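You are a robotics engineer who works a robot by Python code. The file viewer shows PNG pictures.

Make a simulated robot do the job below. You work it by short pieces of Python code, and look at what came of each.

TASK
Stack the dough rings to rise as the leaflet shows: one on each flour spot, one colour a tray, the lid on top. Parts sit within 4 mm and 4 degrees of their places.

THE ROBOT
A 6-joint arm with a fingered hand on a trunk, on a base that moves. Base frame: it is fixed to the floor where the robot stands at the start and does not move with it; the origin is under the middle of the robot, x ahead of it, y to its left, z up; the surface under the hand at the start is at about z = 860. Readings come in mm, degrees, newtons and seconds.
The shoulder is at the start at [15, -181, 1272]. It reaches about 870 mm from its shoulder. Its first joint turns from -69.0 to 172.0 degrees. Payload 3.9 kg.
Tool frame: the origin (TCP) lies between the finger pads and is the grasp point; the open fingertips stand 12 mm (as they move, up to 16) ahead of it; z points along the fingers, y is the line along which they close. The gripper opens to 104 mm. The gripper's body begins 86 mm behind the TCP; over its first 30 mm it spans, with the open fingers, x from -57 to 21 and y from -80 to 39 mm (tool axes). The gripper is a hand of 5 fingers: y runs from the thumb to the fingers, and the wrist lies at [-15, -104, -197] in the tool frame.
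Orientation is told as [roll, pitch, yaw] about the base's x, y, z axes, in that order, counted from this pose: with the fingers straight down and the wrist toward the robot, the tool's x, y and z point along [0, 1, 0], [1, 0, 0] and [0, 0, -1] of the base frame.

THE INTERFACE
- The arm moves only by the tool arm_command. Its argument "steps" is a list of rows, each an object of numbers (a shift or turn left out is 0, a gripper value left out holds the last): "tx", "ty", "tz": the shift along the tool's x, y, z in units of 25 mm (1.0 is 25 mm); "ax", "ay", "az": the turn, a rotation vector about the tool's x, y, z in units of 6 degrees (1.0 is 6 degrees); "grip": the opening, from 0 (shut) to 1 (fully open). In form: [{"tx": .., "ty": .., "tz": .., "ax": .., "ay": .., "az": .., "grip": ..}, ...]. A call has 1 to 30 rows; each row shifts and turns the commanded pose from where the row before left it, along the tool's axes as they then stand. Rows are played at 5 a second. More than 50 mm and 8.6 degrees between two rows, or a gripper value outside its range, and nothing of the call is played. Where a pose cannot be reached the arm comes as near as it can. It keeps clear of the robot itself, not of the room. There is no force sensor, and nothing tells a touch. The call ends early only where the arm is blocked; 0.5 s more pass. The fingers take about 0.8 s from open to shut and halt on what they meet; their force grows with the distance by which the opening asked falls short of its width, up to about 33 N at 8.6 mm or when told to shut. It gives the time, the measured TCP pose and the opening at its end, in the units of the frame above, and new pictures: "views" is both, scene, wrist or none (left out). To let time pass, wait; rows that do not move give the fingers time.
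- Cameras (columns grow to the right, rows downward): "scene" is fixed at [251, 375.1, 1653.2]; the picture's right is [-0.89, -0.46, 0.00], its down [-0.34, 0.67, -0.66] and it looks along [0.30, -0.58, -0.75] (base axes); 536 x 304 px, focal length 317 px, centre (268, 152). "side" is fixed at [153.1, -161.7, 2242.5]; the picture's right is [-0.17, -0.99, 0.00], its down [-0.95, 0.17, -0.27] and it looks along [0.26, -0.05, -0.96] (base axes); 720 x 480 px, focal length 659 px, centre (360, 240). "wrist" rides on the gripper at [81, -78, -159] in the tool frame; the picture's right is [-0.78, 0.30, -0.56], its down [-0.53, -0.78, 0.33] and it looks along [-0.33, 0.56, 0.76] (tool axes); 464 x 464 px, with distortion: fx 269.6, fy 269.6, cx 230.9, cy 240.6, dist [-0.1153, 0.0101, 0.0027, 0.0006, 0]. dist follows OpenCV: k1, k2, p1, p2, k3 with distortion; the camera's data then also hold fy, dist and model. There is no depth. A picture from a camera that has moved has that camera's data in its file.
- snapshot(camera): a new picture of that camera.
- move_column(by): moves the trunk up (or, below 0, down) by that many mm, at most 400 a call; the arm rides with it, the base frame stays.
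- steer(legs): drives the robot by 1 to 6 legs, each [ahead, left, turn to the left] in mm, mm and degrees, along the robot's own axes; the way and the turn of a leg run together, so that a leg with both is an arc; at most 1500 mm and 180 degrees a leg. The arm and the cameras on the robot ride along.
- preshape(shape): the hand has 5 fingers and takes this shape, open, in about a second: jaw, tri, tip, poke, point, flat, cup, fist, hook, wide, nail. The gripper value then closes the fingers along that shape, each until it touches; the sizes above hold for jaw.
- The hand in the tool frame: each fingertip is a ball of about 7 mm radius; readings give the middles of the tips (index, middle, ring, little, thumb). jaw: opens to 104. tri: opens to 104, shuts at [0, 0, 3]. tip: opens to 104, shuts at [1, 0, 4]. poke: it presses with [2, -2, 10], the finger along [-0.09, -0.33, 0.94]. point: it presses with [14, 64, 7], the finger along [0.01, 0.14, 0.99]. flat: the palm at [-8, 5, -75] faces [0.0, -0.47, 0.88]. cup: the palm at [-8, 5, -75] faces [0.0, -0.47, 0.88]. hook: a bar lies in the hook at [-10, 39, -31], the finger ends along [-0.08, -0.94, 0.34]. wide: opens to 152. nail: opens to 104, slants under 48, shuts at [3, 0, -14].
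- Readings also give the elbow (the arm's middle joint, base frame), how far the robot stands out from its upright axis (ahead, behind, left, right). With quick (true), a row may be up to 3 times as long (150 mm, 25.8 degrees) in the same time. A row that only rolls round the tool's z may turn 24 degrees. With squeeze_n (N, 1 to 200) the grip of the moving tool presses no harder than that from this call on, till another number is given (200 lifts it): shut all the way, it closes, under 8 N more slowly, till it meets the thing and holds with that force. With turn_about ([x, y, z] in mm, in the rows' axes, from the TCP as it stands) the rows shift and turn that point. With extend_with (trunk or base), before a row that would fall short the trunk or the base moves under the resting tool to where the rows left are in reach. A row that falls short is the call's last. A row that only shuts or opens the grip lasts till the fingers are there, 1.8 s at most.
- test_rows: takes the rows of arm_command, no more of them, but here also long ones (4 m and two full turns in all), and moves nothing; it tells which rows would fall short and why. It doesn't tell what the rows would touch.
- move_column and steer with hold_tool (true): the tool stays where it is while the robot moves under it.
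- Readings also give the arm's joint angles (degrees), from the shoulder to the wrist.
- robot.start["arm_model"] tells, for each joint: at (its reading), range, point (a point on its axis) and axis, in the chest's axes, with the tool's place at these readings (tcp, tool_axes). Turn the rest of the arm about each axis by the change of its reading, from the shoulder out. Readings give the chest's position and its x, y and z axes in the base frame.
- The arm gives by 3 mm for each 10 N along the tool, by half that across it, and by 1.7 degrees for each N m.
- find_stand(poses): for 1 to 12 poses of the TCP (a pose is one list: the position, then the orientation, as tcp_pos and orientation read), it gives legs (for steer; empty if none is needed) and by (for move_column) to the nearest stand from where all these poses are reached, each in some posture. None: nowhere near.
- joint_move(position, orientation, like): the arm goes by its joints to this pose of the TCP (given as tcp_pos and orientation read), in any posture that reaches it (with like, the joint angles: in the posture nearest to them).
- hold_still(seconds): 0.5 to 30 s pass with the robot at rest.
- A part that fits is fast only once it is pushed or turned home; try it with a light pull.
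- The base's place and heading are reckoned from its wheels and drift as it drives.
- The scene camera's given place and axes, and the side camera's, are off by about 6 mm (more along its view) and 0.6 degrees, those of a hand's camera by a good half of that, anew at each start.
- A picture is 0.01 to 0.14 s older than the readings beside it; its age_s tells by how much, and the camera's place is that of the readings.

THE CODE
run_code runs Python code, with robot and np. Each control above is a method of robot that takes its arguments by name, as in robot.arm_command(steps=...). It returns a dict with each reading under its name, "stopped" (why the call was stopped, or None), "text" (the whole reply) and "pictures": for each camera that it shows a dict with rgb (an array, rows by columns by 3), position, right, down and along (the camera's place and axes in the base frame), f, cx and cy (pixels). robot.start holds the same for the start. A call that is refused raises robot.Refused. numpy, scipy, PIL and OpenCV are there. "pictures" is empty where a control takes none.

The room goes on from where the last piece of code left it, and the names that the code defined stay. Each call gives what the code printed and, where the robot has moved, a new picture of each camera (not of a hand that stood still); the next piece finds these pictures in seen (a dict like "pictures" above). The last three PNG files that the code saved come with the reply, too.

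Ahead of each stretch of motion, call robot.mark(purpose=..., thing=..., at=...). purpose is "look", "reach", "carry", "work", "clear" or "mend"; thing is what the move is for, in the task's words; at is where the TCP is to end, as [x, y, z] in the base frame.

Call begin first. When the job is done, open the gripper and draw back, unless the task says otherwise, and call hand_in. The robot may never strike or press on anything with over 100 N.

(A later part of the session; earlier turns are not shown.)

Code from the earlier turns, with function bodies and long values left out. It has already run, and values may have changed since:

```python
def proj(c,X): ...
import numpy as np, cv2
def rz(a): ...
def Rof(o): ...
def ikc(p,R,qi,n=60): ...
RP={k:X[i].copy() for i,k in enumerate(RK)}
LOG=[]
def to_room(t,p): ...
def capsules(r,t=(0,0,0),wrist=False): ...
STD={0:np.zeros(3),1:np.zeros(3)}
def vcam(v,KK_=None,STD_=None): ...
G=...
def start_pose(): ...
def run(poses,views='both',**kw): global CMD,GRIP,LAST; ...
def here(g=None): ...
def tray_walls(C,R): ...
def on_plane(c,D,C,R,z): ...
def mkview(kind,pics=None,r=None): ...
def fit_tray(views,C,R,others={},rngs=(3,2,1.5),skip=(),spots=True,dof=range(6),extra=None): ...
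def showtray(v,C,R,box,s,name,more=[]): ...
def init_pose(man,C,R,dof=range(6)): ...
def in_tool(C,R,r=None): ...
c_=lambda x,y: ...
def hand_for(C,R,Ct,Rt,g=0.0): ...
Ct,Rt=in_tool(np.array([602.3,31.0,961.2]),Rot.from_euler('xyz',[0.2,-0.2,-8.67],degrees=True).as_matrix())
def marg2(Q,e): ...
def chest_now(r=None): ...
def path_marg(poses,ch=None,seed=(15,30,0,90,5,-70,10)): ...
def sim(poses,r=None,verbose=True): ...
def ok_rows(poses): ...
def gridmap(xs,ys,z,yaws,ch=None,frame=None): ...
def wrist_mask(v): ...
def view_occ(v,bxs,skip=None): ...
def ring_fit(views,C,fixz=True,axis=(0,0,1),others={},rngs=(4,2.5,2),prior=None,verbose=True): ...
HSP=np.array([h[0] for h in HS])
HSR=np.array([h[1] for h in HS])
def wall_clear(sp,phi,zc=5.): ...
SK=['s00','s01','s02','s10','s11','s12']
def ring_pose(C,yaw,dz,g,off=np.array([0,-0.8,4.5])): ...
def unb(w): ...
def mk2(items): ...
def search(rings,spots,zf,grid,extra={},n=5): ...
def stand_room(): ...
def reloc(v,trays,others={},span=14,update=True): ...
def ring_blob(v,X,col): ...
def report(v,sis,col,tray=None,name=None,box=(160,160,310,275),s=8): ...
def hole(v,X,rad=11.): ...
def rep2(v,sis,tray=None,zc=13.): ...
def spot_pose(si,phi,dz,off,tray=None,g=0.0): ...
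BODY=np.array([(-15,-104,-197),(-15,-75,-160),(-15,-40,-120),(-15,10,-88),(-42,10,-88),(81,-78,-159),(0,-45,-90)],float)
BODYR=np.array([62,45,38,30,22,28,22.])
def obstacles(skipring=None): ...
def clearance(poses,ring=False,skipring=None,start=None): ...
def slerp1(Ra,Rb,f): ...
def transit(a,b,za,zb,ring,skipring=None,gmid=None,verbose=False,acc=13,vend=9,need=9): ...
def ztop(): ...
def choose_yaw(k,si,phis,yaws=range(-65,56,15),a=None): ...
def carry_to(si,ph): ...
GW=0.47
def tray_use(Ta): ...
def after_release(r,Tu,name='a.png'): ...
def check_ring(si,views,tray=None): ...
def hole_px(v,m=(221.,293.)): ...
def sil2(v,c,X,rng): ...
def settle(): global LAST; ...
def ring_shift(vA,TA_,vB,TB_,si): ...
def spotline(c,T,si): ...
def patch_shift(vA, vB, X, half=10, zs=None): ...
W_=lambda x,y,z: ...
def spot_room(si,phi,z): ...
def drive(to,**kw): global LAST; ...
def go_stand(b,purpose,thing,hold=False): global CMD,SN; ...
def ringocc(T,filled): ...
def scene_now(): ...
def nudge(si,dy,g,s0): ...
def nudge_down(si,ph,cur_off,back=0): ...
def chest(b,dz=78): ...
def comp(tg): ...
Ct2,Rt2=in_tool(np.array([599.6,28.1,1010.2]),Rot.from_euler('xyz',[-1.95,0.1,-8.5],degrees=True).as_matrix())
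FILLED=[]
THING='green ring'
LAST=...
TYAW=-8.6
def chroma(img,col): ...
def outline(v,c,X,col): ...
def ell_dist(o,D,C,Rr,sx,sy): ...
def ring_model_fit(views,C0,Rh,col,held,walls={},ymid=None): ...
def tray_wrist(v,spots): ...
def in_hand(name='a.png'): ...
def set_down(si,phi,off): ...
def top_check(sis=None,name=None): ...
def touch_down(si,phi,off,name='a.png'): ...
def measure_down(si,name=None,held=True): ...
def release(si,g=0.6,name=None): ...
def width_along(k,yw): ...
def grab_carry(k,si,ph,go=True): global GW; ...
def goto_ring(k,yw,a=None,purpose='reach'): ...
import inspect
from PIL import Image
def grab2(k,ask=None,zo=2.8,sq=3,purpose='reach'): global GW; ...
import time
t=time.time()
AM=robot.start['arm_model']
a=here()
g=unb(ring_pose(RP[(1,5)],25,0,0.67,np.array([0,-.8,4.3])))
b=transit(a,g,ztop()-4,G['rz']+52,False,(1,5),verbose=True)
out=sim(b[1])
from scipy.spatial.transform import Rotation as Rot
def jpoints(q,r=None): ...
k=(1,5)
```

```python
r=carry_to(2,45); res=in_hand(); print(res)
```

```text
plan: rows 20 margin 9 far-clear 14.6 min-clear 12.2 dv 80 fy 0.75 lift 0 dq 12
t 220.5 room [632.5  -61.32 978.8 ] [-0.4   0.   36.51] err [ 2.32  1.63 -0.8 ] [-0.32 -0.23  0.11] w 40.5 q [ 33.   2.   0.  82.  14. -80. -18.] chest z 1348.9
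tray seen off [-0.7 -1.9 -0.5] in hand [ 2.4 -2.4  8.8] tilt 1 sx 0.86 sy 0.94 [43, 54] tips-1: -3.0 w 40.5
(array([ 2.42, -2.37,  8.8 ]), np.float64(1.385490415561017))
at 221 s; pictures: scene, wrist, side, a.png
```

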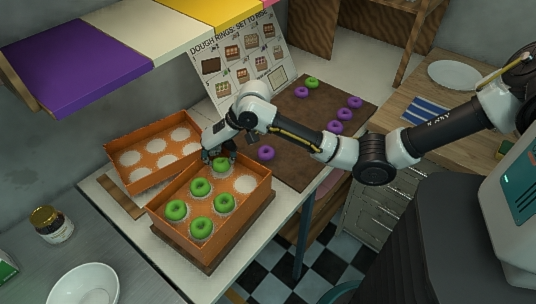

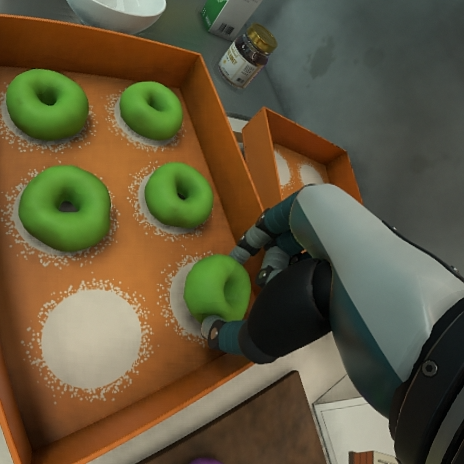

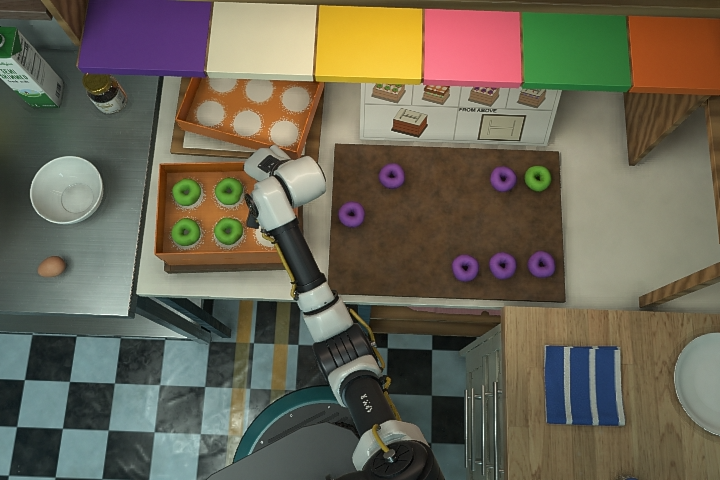

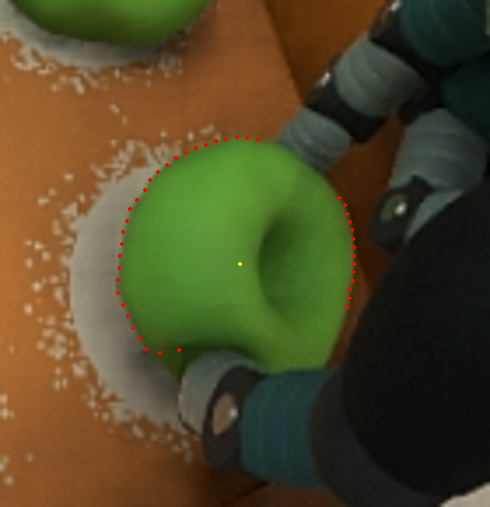

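```python
off=np.array([1.3,-2.4,5.8]); d=touch_down(2,45,off); print(d)
```

```text
t 221.4 room [631.42 -63.63 965.6 ] [ 0.1   0.   36.51] err [-0.42  0.6  -0.05] [-0.21 -0.14  0.2 ] w 40.5 q [ 33.   3.   0.  80.  15. -78. -19.] chest z 1348.9
s02 off [ 0.3 -1.6 -0.2] in tool [ 0.4 -2.6  6.9] tilt -11 sx 0.99 sy 0.94 [41, 43] dT [-0.9 -0.2 -0.5] w 40.5
[ 0.35 -1.62 -0.18]
at 221 s; pictures: scene, wrist, side, a.png
```

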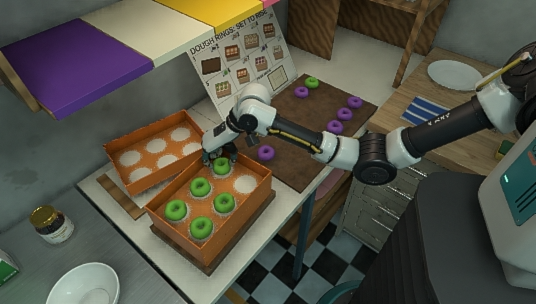

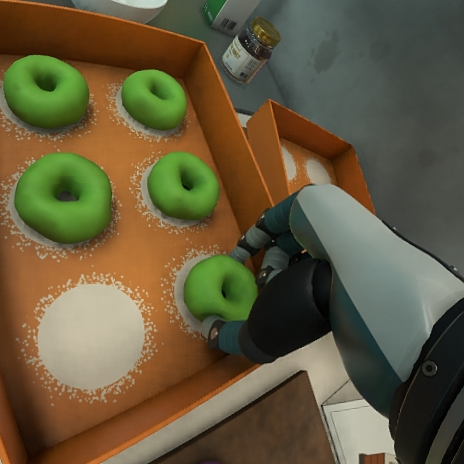

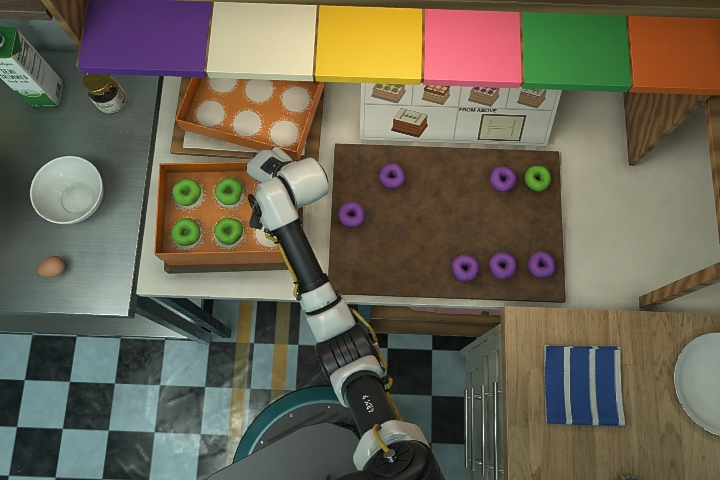

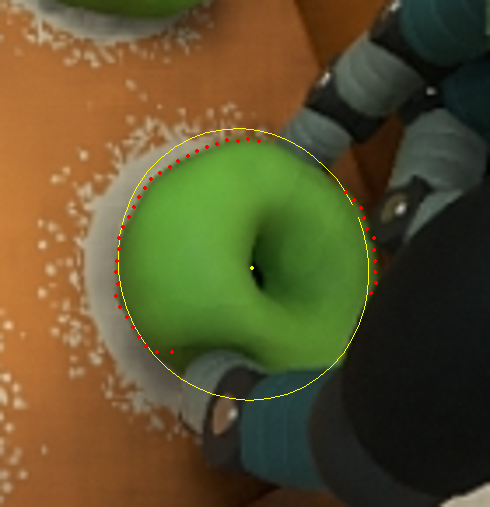

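```python
d=release(2,0.6,'a.png'); print(d)
print(choose_yaw((0,5),5,[45,50],yaws=[-50,-42,-35,-30]))
a=here(); g=unb(ring_pose(RP[(0,5)],-35,0,0.67,np.array([0,-.8,4.3]))); b=transit(a,g,ztop()-4,G['rz']+52,False,(0,5),verbose=True); out=sim(b[1])
for q in out[0][10::2]:
    J=jpoints(q); print('elbow',J[3].round(),'fore',J[4].round(),'wrist',J[5].round(),J[6].round())
```

```text
t 222.4 room [631.42 -63.73 965.7 ] [ 0.2  -0.1  36.61] err [-0.42  0.5   0.05] [-0.07 -0.16  0.3 ] w 64.0 q [ 33.   3.   0.  80.  15. -78. -19.] chest z 1348.9
s02 off [ 0.1 -1.6 -0.5] in tool [ 0.7 -2.7  7.2] tilt -1 sx 1.05 sy 0.99 [50, 65] dT [-0.9 -0.2 -0.4] w 64.0
[ 0.05 -1.56 -0.48]
yaw -42 phi 50 margins 10 8 clear 12.0 14.8 rows 20 20
yaw -35 phi 50 margins 10 8 clear 12.0 15.0 rows 20 20
yaw -50 phi 50 margins 9 8 clear 12.1 15.0 rows 20 20
(-42, 50)
plan: rows 20 margin 9 far-clear 12.0 min-clear 1.1 dv -25 fy 0.50 lift 0 dq 11
rows 20 margin 9.0 at 19 [ 27.  48.   0.  35.  32. -41.  19.] maxdq 11.0 end [ 27.  48.   0.  35.  32. -41.  19.]
elbow [ 167. -453. 1166.] fore [ 267. -437. 1159.] wrist [ 476. -413. 1201.] [ 509. -417. 1157.]
elbow [ 161. -469. 1187.] fore [ 261. -471. 1167.] wrist [ 475. -477. 1180.] [ 507. -487. 1136.]
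elbow [ 178. -456. 1178.] fore [ 273. -482. 1153.] wrist [ 479. -541. 1154.] [ 509. -557. 1110.]
elbow [ 217. -428. 1171.] fore [ 301. -475. 1139.] wrist [ 484. -587. 1127.] [ 511. -606. 1083.]
elbow [ 240. -405. 1167.] fore [ 316. -458. 1125.] wrist [ 484. -588. 1093.] [ 511. -608. 1049.]
at 222 s; pictures: scene, wrist, side, a.png
```

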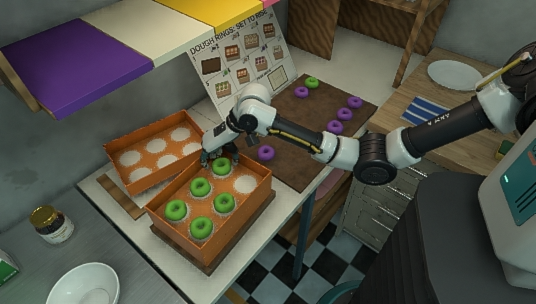

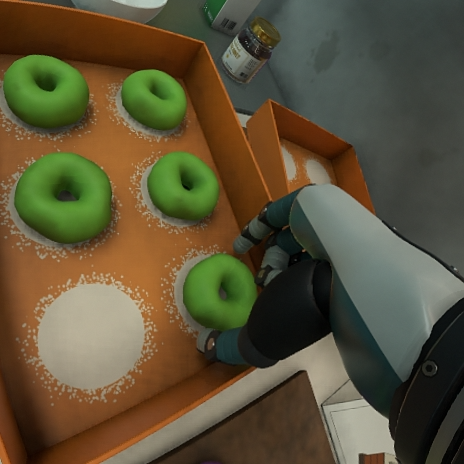

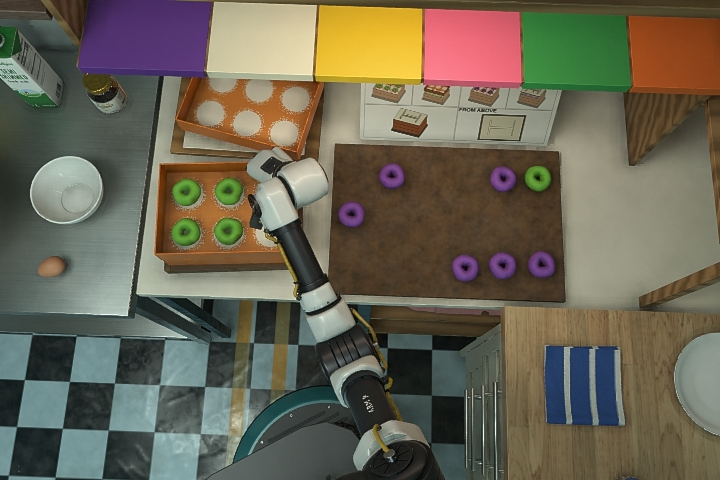

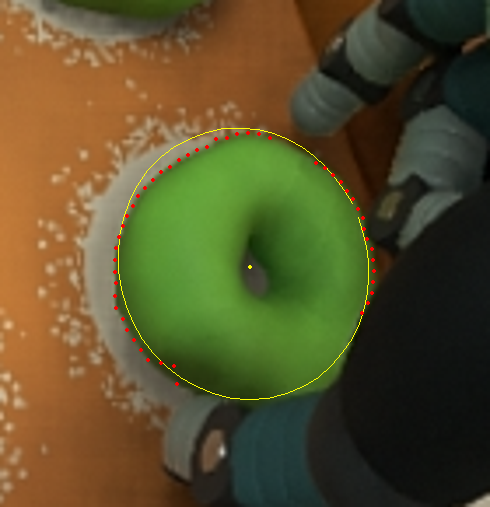

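```python
k=(0,5); r=goto_ring(k,-35); o=grab2(k,44.5,zo=3.2)
```

```text
plan: rows 20 margin 9 far-clear 12.0 min-clear 1.1 dv -25 fy 0.50 lift 0 dq 11
t 227.7 room [ 583.61 -636.78  894.5 ] [  0.    -0.2  -34.79] err [ 0.82 -0.69  3.45] [-0.12 -0.16  0.21] w 72.4 q [ 23.  49.   0.  41.  31. -43.  23.] chest z 1349.0
ring vs map [ 3.1 -1.3] in tool [ 2.6 -0.8  6.7] n 39 w 72.4 ring width 55.9 ask 44.5
t 228.9 room [ 586.49 -634.46  890.  ] [  0.    -0.2  -34.79] err [ 2.31 -0.36  2.46] [-0.12 -0.16  0.21] w 48.4 q [ 24.  48.   0.  39.  30. -42.  23.] chest z 1349.0
t 230.2 room [ 585.47 -631.47  912.3 ] [  0.    -0.2  -34.79] err [1.31 2.64 0.76] [-0.12 -0.16  0.21] w 40.1 q [ 19.  51.   0.  48.  32. -46.  27.] chest z 1349.0
lifted: in hand [ 0.7 -2.   4.9] tilt -5 sx 1.01 [40] w 40.1 [-0.2, 26.0, 3.9] [0.2, -30.3, 2.8]
at 230 s; pictures: scene, wrist, side
```

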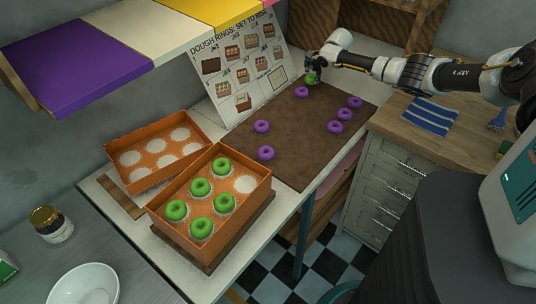

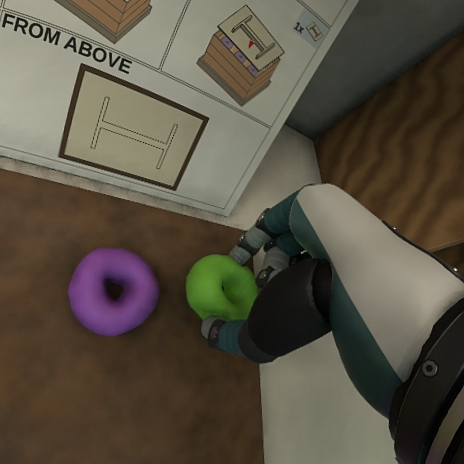

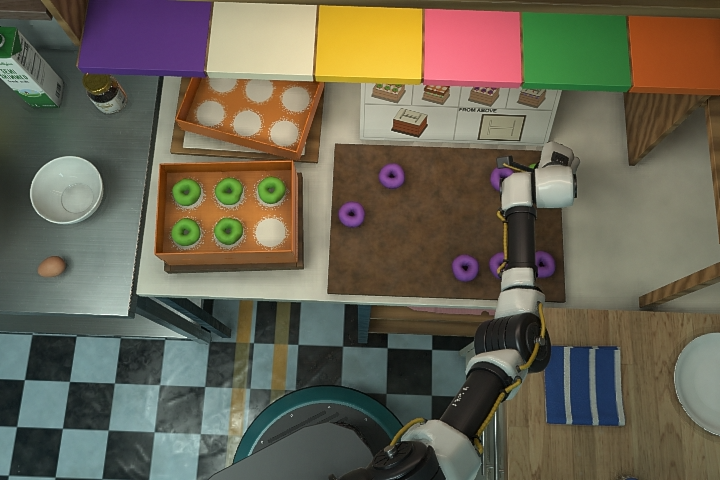

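```python
LEAF2=settle()['wrist']['rgb'].copy()
r=carry_to(5,48); res=in_hand(); print(res)
```

```text
plan: rows 20 margin 7 far-clear 14.6 min-clear 10.9 dv -25 fy 0.50 lift 0 dq 12
t 236.2 room [547.31 -51.48 978.4 ] [-0.1   0.1  39.21] err [ 1.98 -1.42 -1.2 ] [-0.14  0.02 -0.19] w 40.0 q [ 21.  -2.   0. 102.  11. -88. -19.] chest z 1349.7
tray seen off [ 1.2 -0.3 -0.6] in hand [ 1.3 -1.3  6.5] tilt 3 sx 1.00 sy 0.84 [42, 48] tips-1: -3.2 w 40.0
(array([ 1.28, -1.28,  6.48]), np.float64(2.817986120282131))
at 236 s; pictures: scene, wrist, side, a.png
```

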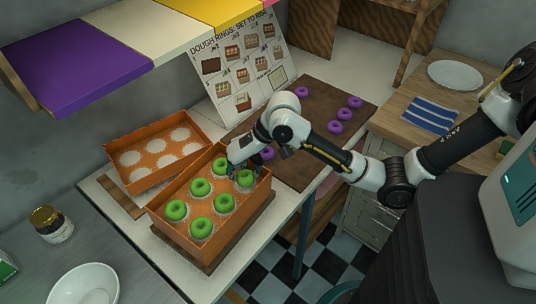

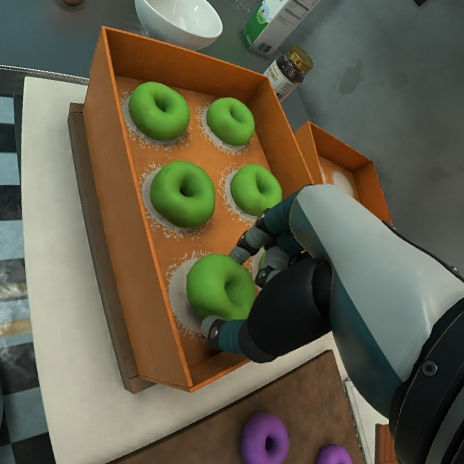

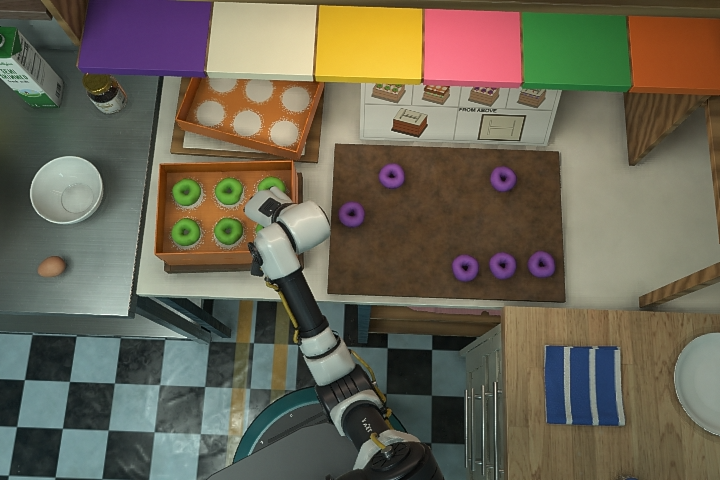

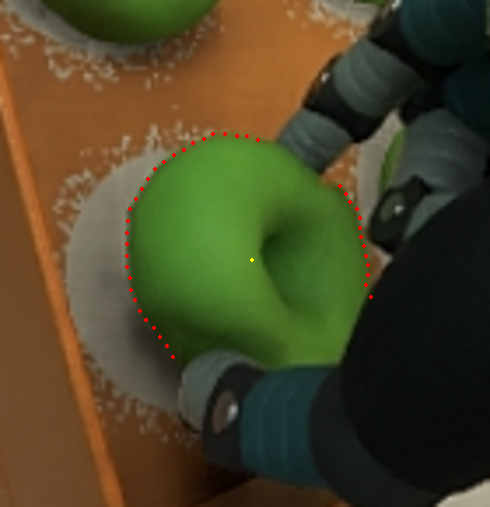

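```python
off=np.array([0.3,-1.8,5.3]); d=touch_down(5,48,off); print(d)
```

```text
t 237.1 room [546.99 -48.88 966.7 ] [-0.1   0.1  39.21] err [ 0.89 -0.63  1.16] [-0.27  0.01 -0.35] w 40.0 q [ 20.  -3.   0. 100.  10. -86. -20.] chest z 1349.7
s12 off [0.2 2.  0.5] in tool [-0.2 -1.2  6.2] tilt -6 sx 1.05 sy 0.85 [38, 41] dT [ 1.1 -0.8 -0.7] w 40.0
[0.24 2.02 0.55]
at 237 s; pictures: scene, wrist, side, a.png
```

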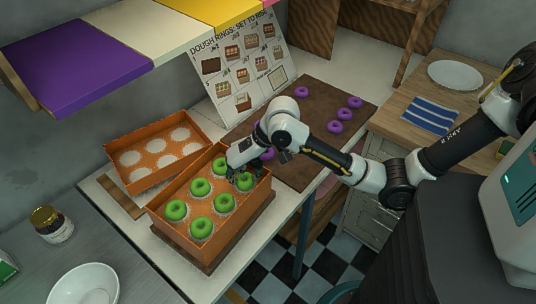

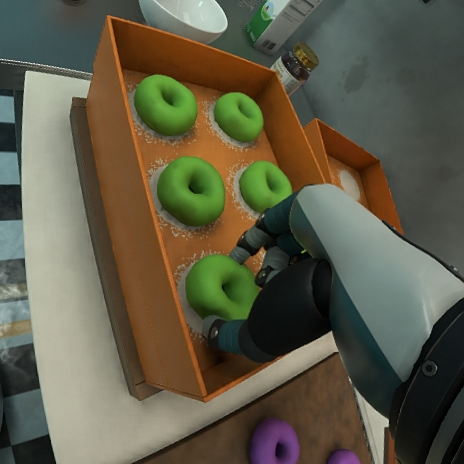

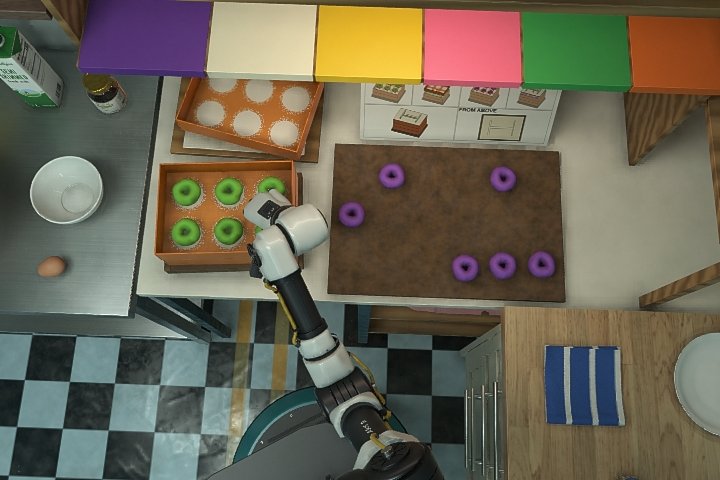

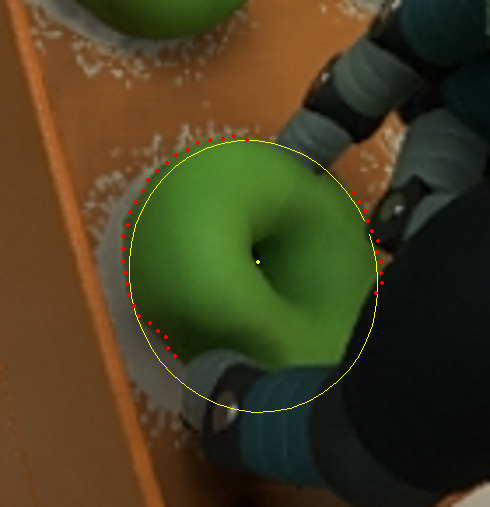

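```python
p,R=start_pose(); p2=p+rz(TYAW)@np.array([-0.2,-1.5,-0.8])
robot.mark(purpose='carry',thing=THING,at=[float(x) for x in p2])
run([(p2,R,GW),(p2,R,GW)],views=None)
d=release(5,0.6,'a.png'); print(d, FILLED)
```

```text
t 237.7 room [547.49 -48.78 966.1 ] [ 0.    0.2  39.71] err [1.82 0.92 1.36] [-0.26  0.15  0.15] w 40.0 q [ 20.  -3.   0. 100.  11. -86. -20.] chest z 1349.7
t 238.7 room [547.49 -48.88 966.2 ] [ 0.    0.2  39.71] err [1.82 0.82 1.46] [-0.26  0.15  0.15] w 64.0 q [ 20.  -3.   0. 100.  11. -86. -20.] chest z 1349.7
s12 off [ 0.5  1.  -0.7] in tool [-0.2 -1.   6.2] tilt -0 sx 1.08 sy 0.92 [54, 59] dT [ 0.1 -0.4  0.8] w 64.0
[ 0.55  1.02 -0.68] [3, 0, 4, 1, 2, 5]
at 239 s; pictures: scene, wrist, side, a.png
```

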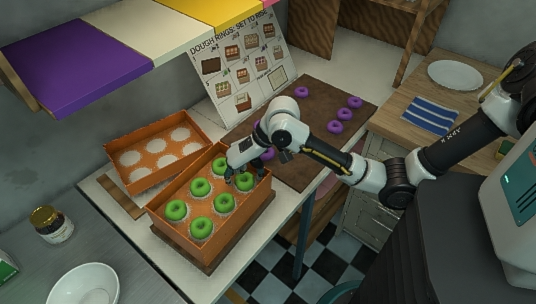

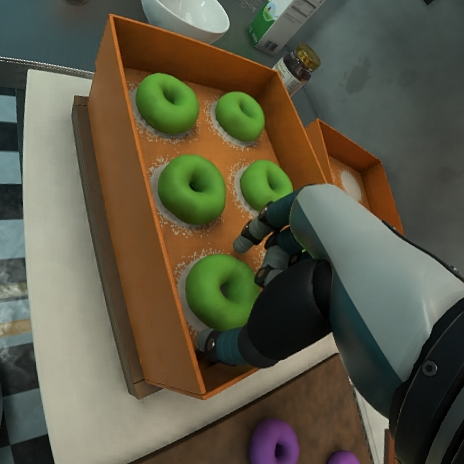

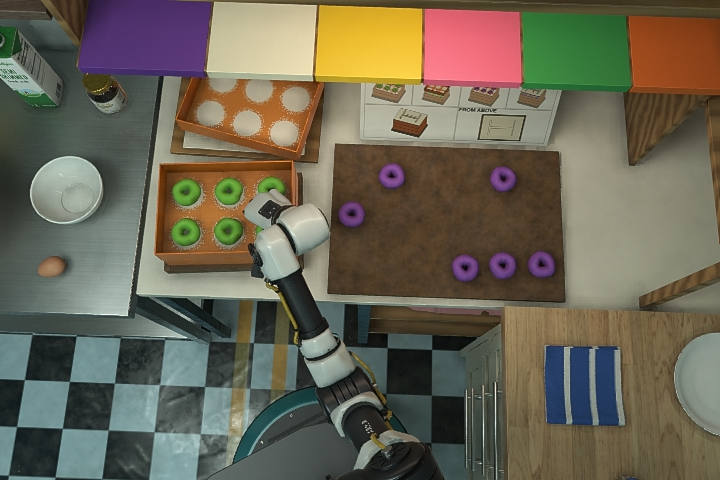

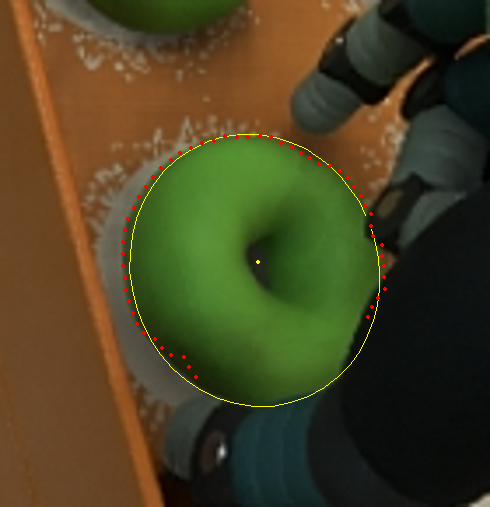

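```python
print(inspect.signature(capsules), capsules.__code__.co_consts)
print(np.c_[HSP,HSR].round(0)); print(np.c_[BODY,BODYR].round(0))
for i,L in enumerate(LOG):
    if L['shape']=='jaw' or L['time_s']<36: print(i,L['time_s'],L['tcp_pos'],L['orientation'],L['gripper_width'],list(L['pictures'].keys()),L['robot x, y, heading'],L['chest position'][2])
print(Ct,Rt.round(3),Ct2,Rt2.round(3))
```

```text
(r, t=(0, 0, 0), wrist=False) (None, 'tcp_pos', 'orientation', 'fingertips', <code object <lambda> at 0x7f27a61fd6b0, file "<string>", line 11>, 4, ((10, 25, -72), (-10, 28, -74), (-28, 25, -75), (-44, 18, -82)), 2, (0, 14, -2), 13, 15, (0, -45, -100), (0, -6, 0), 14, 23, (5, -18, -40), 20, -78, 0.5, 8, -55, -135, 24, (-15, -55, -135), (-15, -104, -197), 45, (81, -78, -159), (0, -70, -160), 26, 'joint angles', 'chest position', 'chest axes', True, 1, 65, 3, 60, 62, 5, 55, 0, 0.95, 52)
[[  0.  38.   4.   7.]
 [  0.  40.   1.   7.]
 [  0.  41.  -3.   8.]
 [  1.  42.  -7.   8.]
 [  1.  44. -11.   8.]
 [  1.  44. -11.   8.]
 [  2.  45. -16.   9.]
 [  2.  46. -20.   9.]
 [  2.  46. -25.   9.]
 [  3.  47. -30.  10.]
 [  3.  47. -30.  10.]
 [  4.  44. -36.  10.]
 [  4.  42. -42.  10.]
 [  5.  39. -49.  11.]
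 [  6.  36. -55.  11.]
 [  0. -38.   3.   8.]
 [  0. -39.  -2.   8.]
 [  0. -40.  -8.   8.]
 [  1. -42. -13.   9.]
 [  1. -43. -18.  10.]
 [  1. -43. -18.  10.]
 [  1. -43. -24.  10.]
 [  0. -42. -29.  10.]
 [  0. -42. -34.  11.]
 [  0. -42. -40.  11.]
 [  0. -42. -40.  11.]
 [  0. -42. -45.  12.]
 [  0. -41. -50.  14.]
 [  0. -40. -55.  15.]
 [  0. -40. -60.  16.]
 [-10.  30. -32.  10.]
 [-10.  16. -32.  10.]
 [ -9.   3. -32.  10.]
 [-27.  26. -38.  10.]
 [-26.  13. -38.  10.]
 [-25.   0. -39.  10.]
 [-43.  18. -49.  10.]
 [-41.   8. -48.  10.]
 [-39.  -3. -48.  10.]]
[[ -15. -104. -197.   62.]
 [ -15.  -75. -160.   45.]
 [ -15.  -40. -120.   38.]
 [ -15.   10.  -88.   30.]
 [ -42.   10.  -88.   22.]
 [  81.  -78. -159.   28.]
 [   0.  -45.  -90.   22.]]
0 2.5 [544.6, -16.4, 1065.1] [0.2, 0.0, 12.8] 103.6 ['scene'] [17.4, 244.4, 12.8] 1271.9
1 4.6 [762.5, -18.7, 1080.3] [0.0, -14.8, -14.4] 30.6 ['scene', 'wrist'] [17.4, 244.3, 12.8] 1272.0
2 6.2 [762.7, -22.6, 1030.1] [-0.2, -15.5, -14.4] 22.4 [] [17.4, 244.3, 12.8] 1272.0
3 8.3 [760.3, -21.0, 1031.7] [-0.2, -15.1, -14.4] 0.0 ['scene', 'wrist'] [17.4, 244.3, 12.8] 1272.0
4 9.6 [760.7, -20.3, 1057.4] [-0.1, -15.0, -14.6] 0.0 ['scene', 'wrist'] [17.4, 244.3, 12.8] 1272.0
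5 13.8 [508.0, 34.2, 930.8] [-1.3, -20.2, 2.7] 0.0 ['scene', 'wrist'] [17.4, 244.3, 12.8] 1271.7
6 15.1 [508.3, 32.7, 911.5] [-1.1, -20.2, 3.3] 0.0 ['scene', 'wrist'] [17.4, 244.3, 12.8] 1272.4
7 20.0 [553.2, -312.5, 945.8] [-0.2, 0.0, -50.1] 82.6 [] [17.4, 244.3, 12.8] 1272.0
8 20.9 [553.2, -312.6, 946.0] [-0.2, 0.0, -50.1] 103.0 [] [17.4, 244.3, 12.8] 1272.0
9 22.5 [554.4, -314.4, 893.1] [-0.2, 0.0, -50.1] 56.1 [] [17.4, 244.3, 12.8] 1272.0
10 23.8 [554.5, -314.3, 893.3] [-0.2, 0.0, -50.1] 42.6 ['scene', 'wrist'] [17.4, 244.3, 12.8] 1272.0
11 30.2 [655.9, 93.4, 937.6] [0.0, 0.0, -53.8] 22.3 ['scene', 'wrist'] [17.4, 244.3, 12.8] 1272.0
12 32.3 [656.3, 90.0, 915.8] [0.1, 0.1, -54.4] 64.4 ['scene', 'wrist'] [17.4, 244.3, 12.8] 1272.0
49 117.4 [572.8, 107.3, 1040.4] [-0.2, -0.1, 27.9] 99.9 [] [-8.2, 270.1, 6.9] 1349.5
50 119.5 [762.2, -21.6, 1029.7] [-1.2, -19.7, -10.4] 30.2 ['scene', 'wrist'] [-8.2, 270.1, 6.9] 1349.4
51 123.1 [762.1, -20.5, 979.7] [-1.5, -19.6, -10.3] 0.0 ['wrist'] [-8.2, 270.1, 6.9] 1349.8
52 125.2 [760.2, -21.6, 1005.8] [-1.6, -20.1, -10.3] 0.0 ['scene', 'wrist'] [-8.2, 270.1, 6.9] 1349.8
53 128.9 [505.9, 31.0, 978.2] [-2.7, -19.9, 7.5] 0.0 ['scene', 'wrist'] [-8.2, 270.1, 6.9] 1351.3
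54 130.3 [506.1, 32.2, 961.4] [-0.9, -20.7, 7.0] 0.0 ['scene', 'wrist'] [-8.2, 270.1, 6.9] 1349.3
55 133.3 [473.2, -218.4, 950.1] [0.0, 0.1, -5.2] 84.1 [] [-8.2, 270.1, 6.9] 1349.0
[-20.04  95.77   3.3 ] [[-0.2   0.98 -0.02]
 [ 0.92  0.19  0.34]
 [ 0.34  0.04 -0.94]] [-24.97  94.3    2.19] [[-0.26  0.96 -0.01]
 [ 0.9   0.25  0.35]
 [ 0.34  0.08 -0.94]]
at 239 s; pictures: none, as the robot has not moved
```

```python
from PIL import ImageDraw
def gridpic(L,kind,box,s,name,sn,x0=0):
    pic=L['pictures'][kind]; v=dict(mkview(kind,L['pictures'],L)); 
    if 'sn' in v: v['sn']=sn
    p=np.array(L['tcp_pos']); R=Rof(L['orientation'])
    c=dict(pic); 
    im=Image.fromarray(np.clip((pic['rgb']/255.)**0.6*255,0,255).astype(np.uint8)).crop(box); im=im.resize((im.width*s,im.height*s),Image.BICUBIC); d=ImageDraw.Draw(im)
    return v,im,d,p,R
v,im,d,p,R=gridpic(LOG[50],'wrist',(120,160,464,464),3,'a.png',3); print({k:(x if k not in('rgb','robs') else None) for k,x in v.items() if k!='r'}.keys())
def draw_tool_grid(L,kind,box,s,name,sn):
    v,im,d,p,R=gridpic(L,kind,box,s,name,sn)
    for kk in v:
        if kk in('sn','SN','stand','st'): v[kk]=sn
    c=vcam(v); pr=to_room(p,STD[sn]) ; Rr=rz(STD[sn][2])@R
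    for y in range(-80,41,20):
        P=np.array([pr+Rr@[0,y,z] for z in np.linspace(-130,10,30)]); u=(proj(c,P)-box[:2]+.5)*s; d.line([tuple(a) for a in u],fill=(255,255,0)); d.text(tuple(u[-1]),'y%d'%y,fill=(255,0,0))
    for z in range(-120,1,20):
        P=np.array([pr+Rr@[0,y,z] for y in np.linspace(-80,40,30)]); u=(proj(c,P)-box[:2]+.5)*s; d.line([tuple(a) for a in u],fill=(0,255,255)); d.text(tuple(u[0]),'z%d'%z,fill=(255,0,0))
    im.save(name)
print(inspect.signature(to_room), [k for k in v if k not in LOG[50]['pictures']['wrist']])
draw_tool_grid(LOG[50],'wrist',(120,160,464,464),3,'a.png',3)
draw_tool_grid(LOG[52],'wrist',(120,160,464,464),3,'b.png',3)
draw_tool_grid(LOG[53],'scene',(180,110,320,230),7,'c.png',3)
```

```text
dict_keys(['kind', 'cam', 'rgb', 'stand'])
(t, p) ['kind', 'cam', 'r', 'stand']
at 239 s; pictures: a.png, b.png, c.png
```

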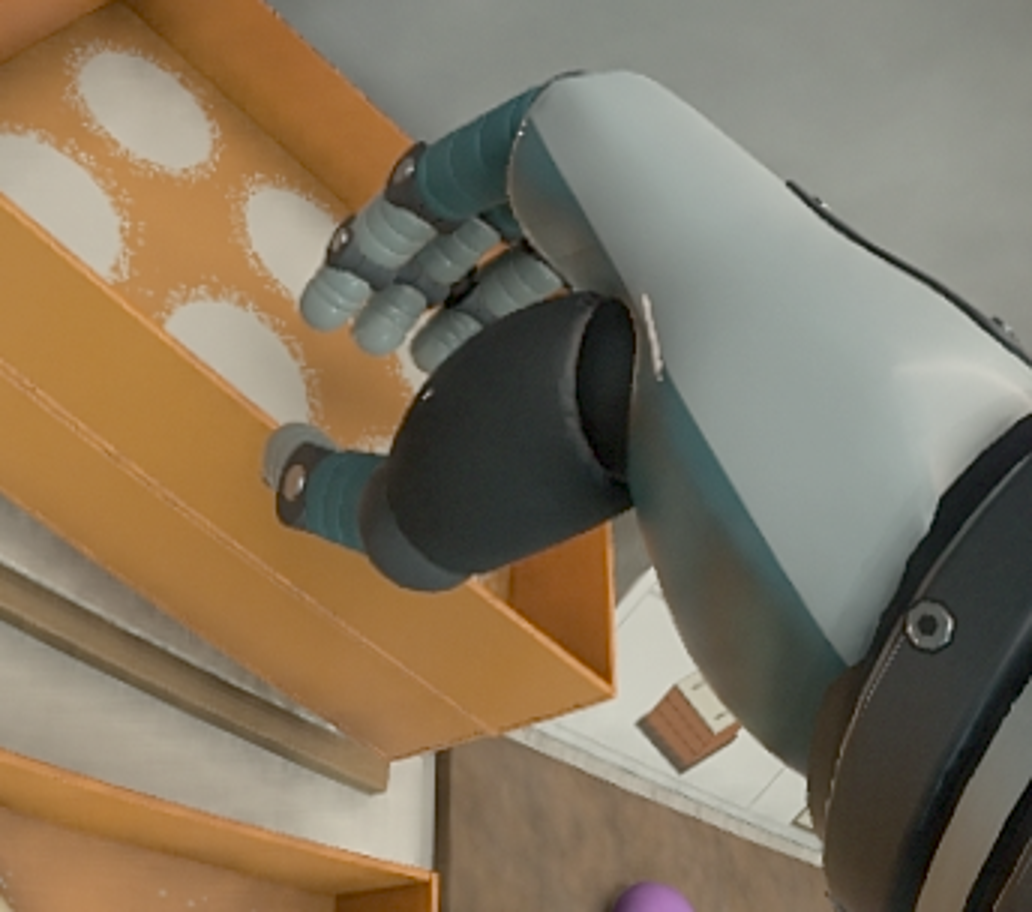

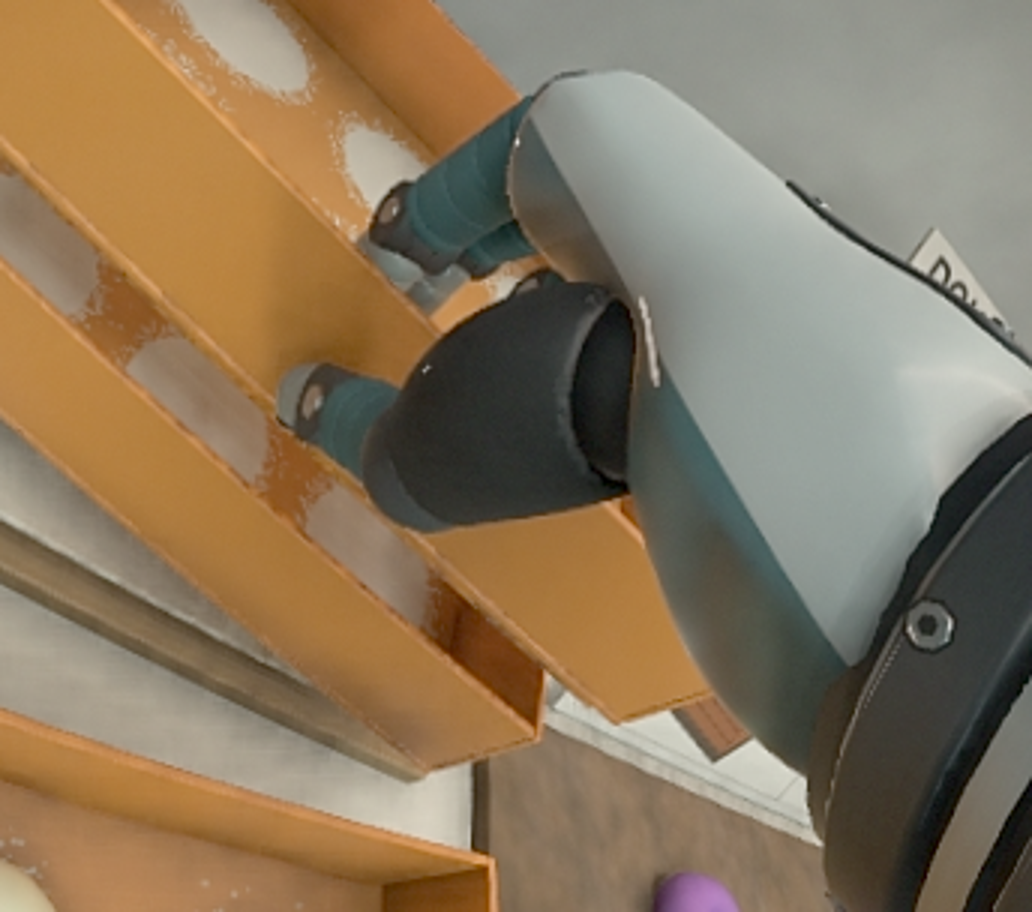

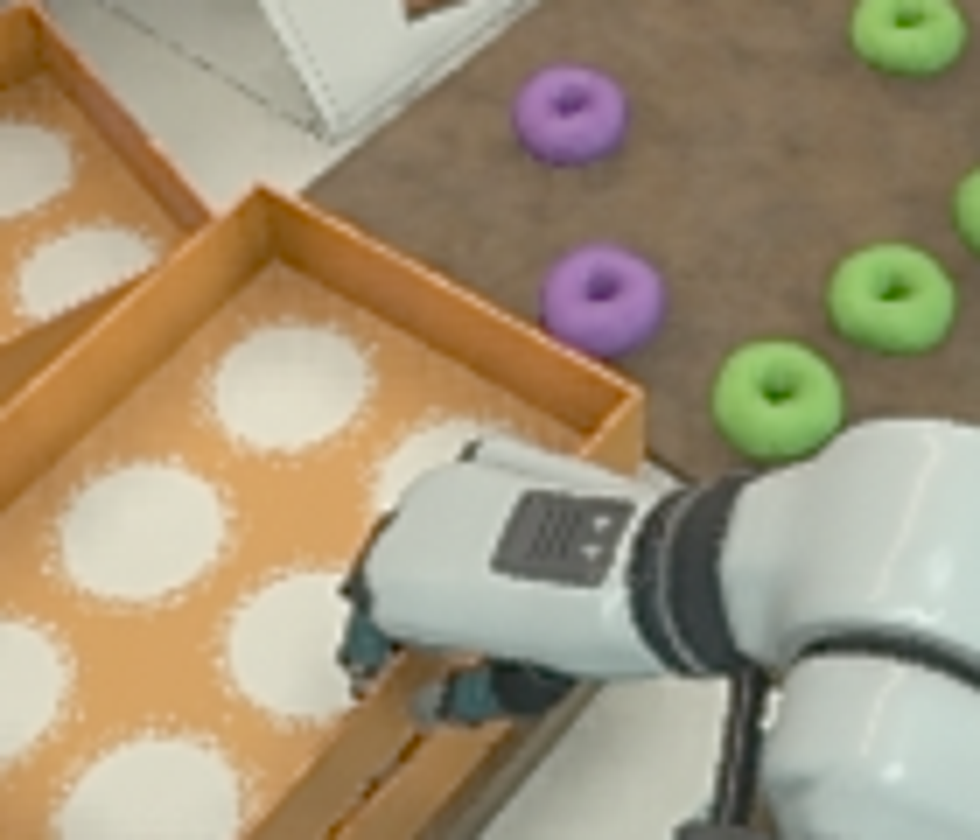

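```python
def draw_tool_grid(L,kind,box,s,name,sn,x0=0):
    v,im,d,p,R=gridpic(L,kind,box,s,name,sn); v['stand']=sn
    c=vcam(v); pr=to_room(STD[sn],p) ; Rr=rz(STD[sn][2])@R
    for y in range(-80,41,20):
        P=np.array([pr+Rr@[x0,y,z] for z in np.linspace(-130,10,30)]); u=(proj(c,P)-box[:2]+.5)*s; d.line([tuple(a) for a in u],fill=(255,255,0)); d.text(tuple(u[-1]),'y%d'%y,fill=(255,0,0))
    for z in range(-120,1,20):
        P=np.array([pr+Rr@[x0,y,z] for y in np.linspace(-80,40,30)]); u=(proj(c,P)-box[:2]+.5)*s; d.line([tuple(a) for a in u],fill=(0,255,255)); d.text(tuple(u[0]),'z%d'%z,fill=(255,0,0))
    im.save(name)
draw_tool_grid(LOG[50],'wrist',(120,160,464,464),3,'a.png',3)
draw_tool_grid(LOG[52],'wrist',(120,160,464,464),3,'b.png',3)
draw_tool_grid(LOG[50],'scene',(130,60,270,180),7,'c.png',3)
```

```text
at 239 s; pictures: a.png, b.png, c.png
```

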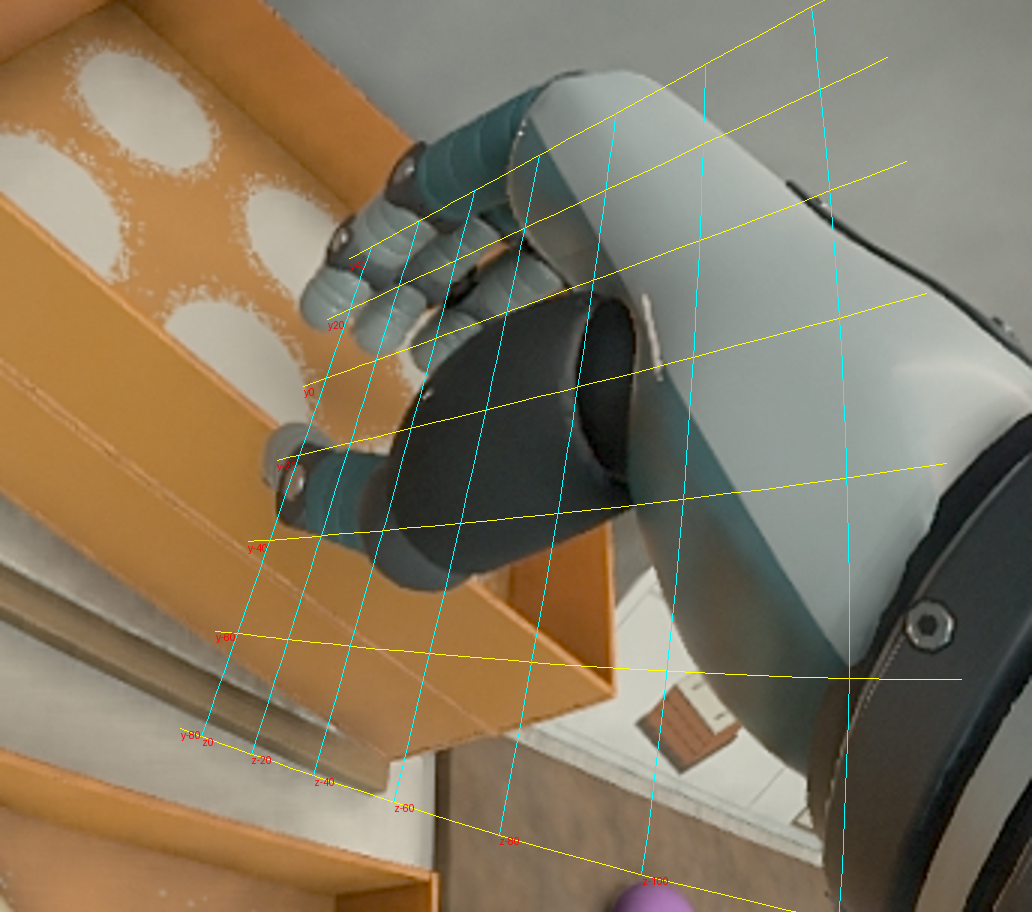

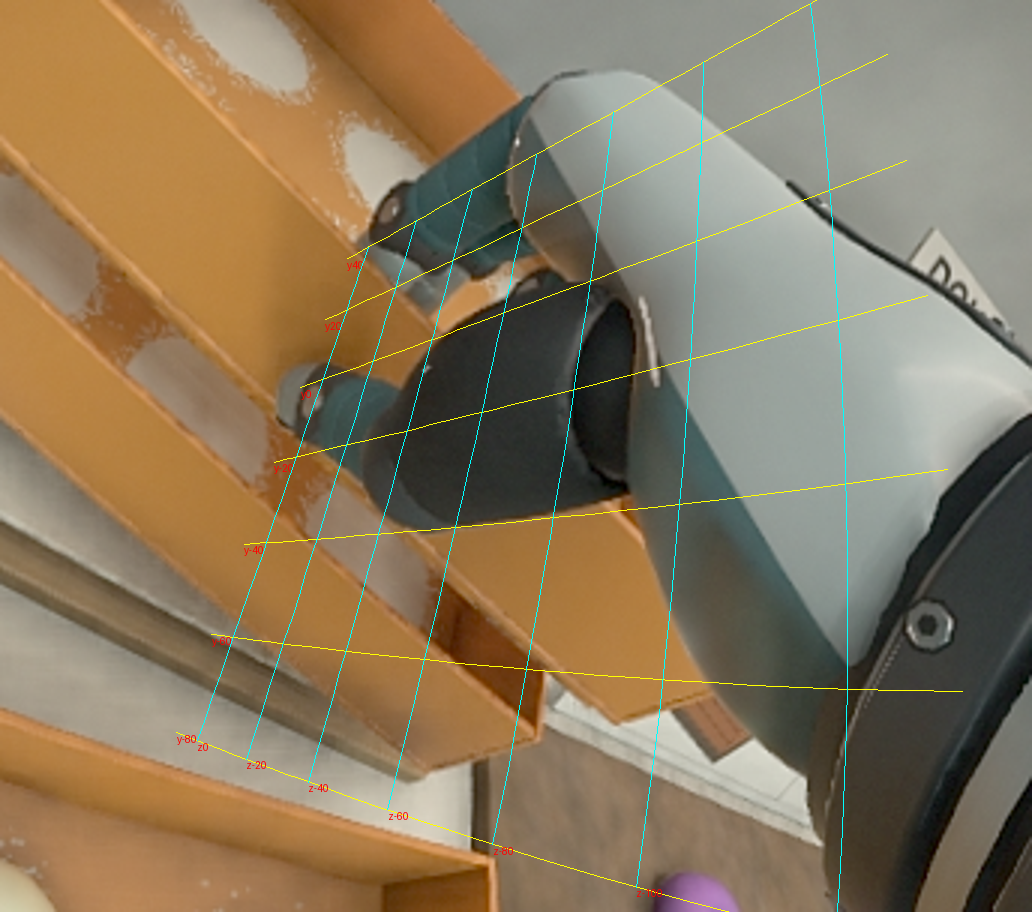

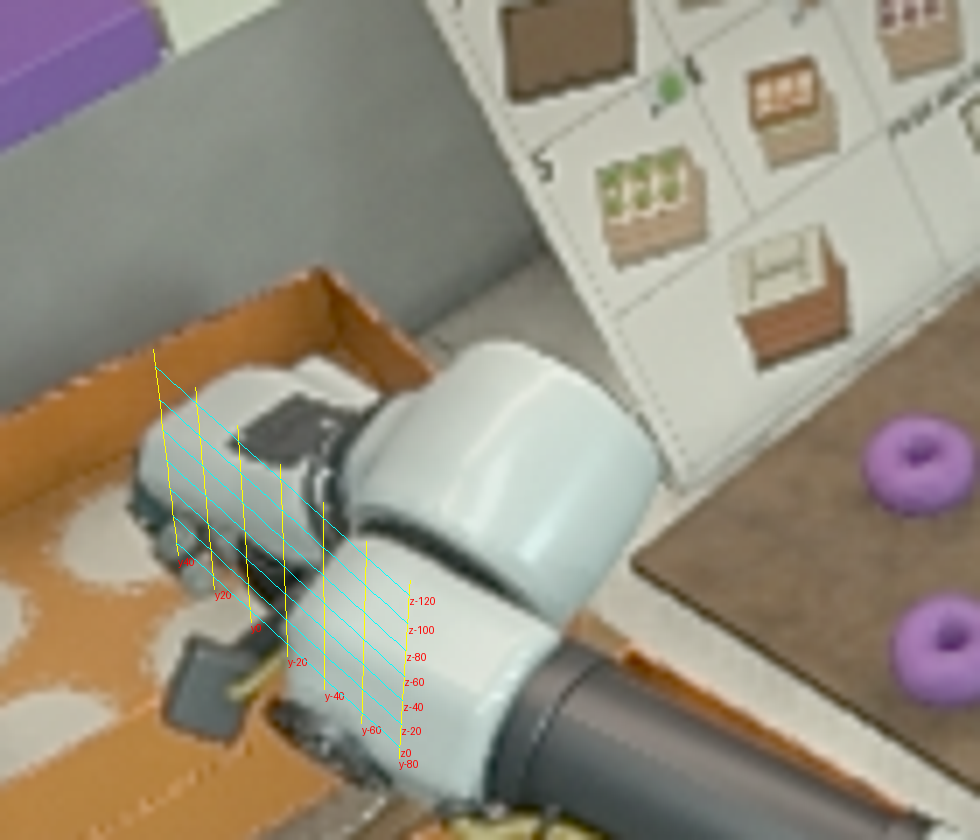

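```python
EX={'grip':[[762,-12,930,0,-15,-11],[762,-12,1035,0,-20,-11]],'place':[[506,32,1011,0,-20,7],[506,32,1080,0,-20,7]]}
PUR=[(0,1),(1,0),(0,4),(2,3),(2,4),(2,5)]
YR=[-65,-57,-50,-42,-35,-20,-5,10,25,40,50]
PH={0:(-45,42),1:(-60,-52,52,60,80),2:(-45,45,52),3:(-45,40),4:(-60,-52,52,60,80),5:(-45,38,45,52)}
print('here'); search(PUR,[0,1,2,3,4,5],1015,[(-10,-34,17.2,78)],EX,n=1)
print('A2'); search(PUR,[0,1,2,3,4,5],1015,[(-10,282,7,78)],EX,n=1)
```

```text
here
(-10, -34, 17.2, 78) {'grip': -27, 'place': -37, (0, 1): 27, (1, 0): 35, (0, 4): 20, (2, 3): 4, (2, 4): -23, (2, 5): -20, 's00': 0, 's01': 16, 's02': 18, 's10': -11, 's11': 7, 's12': 10}
   grip [-9]
   place [-9]
   (0, 1) [17 19 21 23 24 27 27 27 25 20 15]
   (1, 0) [12 12 12 13 14 15 19 23 28 33 35]
   (0, 4) [14 17 18 19 20 19 17  2 -9 -9 -9]
   (2, 3) [ 4 -9 -9 -9 -9 -9 -9 -9 -9 -9 -9]
   (2, 4) [-9 -9 -9 -9 -9 -9 -9 -9 -9 -9 -9]
   (2, 5) [-9 -9 -9 -9 -9 -9 -9 -9 -9 -9 -9]
   s00 [-9  0]
   s01 [-2 -2 10 12 16]
   s02 [ 3 16 18]
   s10 [-9 -9]
   s11 [-9 -9 -1  1  7]
   s12 [-8  4  7 10]
A2
(-10, 282, 7, 78) {'grip': -21, 'place': 16, (0, 1): -26, (1, 0): 21, (0, 4): -37, (2, 3): 16, (2, 4): -24, (2, 5): -29, 's00': 25, 's01': 23, 's02': 24, 's10': 15, 's11': 19, 's12': 30}
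   grip [-9]
   place [16]
   (0, 1) [-9 -9 -9 -9 -9 -9 -9 -9 -9 -9 -9]
   (1, 0) [15 17 18 20 20 21 19 14 -9 -9 -9]
   (0, 4) [-9 -9 -9 -9 -9 -9 -9 -9 -9 -9 -9]
   (2, 3) [15 15 16 14 11 -9 -9 -9 -9 -9 -9]
   (2, 4) [-9 -9 -9 -9 -9 -9 -9 -9 -9 -9 -9]
   (2, 5) [-9 -9 -9 -9 -9 -9 -9 -9 -9 -9 -9]
   s00 [ 9 25]
   s01 [17 17 23 21  2]
   s02 [22 24 21]
   s10 [ 0 15]
   s11 [ 7  9 19 17  8]
   s12 [10 30 29 26]
at 239 s; pictures: none, as the robot has not moved
```

```python
it={'grip':[[762,-12,930,0,-15,-11],[762,-12,1035,0,-20,-11]],'place':[[506,32,1011,0,-20,7],[506,32,1050,0,-20,7]],
    'lid':[[852,-34,895,0,0,-3],[815,-25,1085,0,-20,-3]],'lidpl':[[600,28,1066,0,0,2],[600,28,1110,0,0,2]]}
YR2=[-65,-50,-35,-20,-5,10,25,40]
for k in PUR: it[k]=[[RP[k][0],RP[k][1],z,0,0,y] for z in (890,945) for y in YR2]
for si in range(6): it[SK[si]]=[spot_room(si,ph,z) for z in (1015,1079) for ph in PH[si]]
st=mk2(it); t=time.time(); o=st((-10,282,7,78)); print(time.time()-t, type(o)); print(o)
```

```text
Traceback (most recent call last):
  File "code136", line 6, in <module>
    st=mk2(it); t=time.time(); o=st((-10,282,7,78)); print(time.time()-t, type(o)); print(o)
                                 ~~^^^^^^^^^^^^^^^^
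TypeError: mk2.<locals>.st() missing 1 required positional argument: 'dz'
at 239 s; pictures: none, as the robot has not moved
```

```python
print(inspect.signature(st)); t=time.time(); o=st((-10,282,7),78); print(time.time()-t, type(o)); print(o)
```

```text
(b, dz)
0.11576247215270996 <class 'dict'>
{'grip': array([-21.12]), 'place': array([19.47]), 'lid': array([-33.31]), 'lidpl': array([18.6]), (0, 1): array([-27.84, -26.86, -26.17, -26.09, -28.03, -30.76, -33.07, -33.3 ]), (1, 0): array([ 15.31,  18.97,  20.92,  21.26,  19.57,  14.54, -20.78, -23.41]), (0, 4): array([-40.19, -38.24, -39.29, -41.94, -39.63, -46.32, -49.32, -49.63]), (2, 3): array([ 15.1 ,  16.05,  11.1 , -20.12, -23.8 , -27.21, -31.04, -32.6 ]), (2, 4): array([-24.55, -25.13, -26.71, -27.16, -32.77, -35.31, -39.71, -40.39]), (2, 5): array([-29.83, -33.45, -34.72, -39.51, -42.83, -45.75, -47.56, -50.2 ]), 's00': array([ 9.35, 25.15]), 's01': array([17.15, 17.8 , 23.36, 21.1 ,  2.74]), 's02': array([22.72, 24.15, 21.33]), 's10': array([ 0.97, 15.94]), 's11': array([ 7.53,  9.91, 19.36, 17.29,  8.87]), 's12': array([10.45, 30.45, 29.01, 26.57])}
at 239 s; pictures: none, as the robot has not moved
```

```python
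TAB=globals().get('TAB',{})
t=time.time()
todo=[(bx,by,h,dz) for dz in (78,20) for bx in (-60,-20,20,60,100,140) for by in range(-100,381,60) for h in (-10,0,10,20,30,40) if 0.98*bx-0.2*by<=114]
print(len(todo))
for b in todo:
    if b in TAB: continue
    if time.time()-t>50: break
    TAB[b]={k:v.max() for k,v in st(b[:3],b[3]).items()}
print(len(TAB))
```

```text
588
588
at 239 s; pictures: none, as the robot has not moved
```

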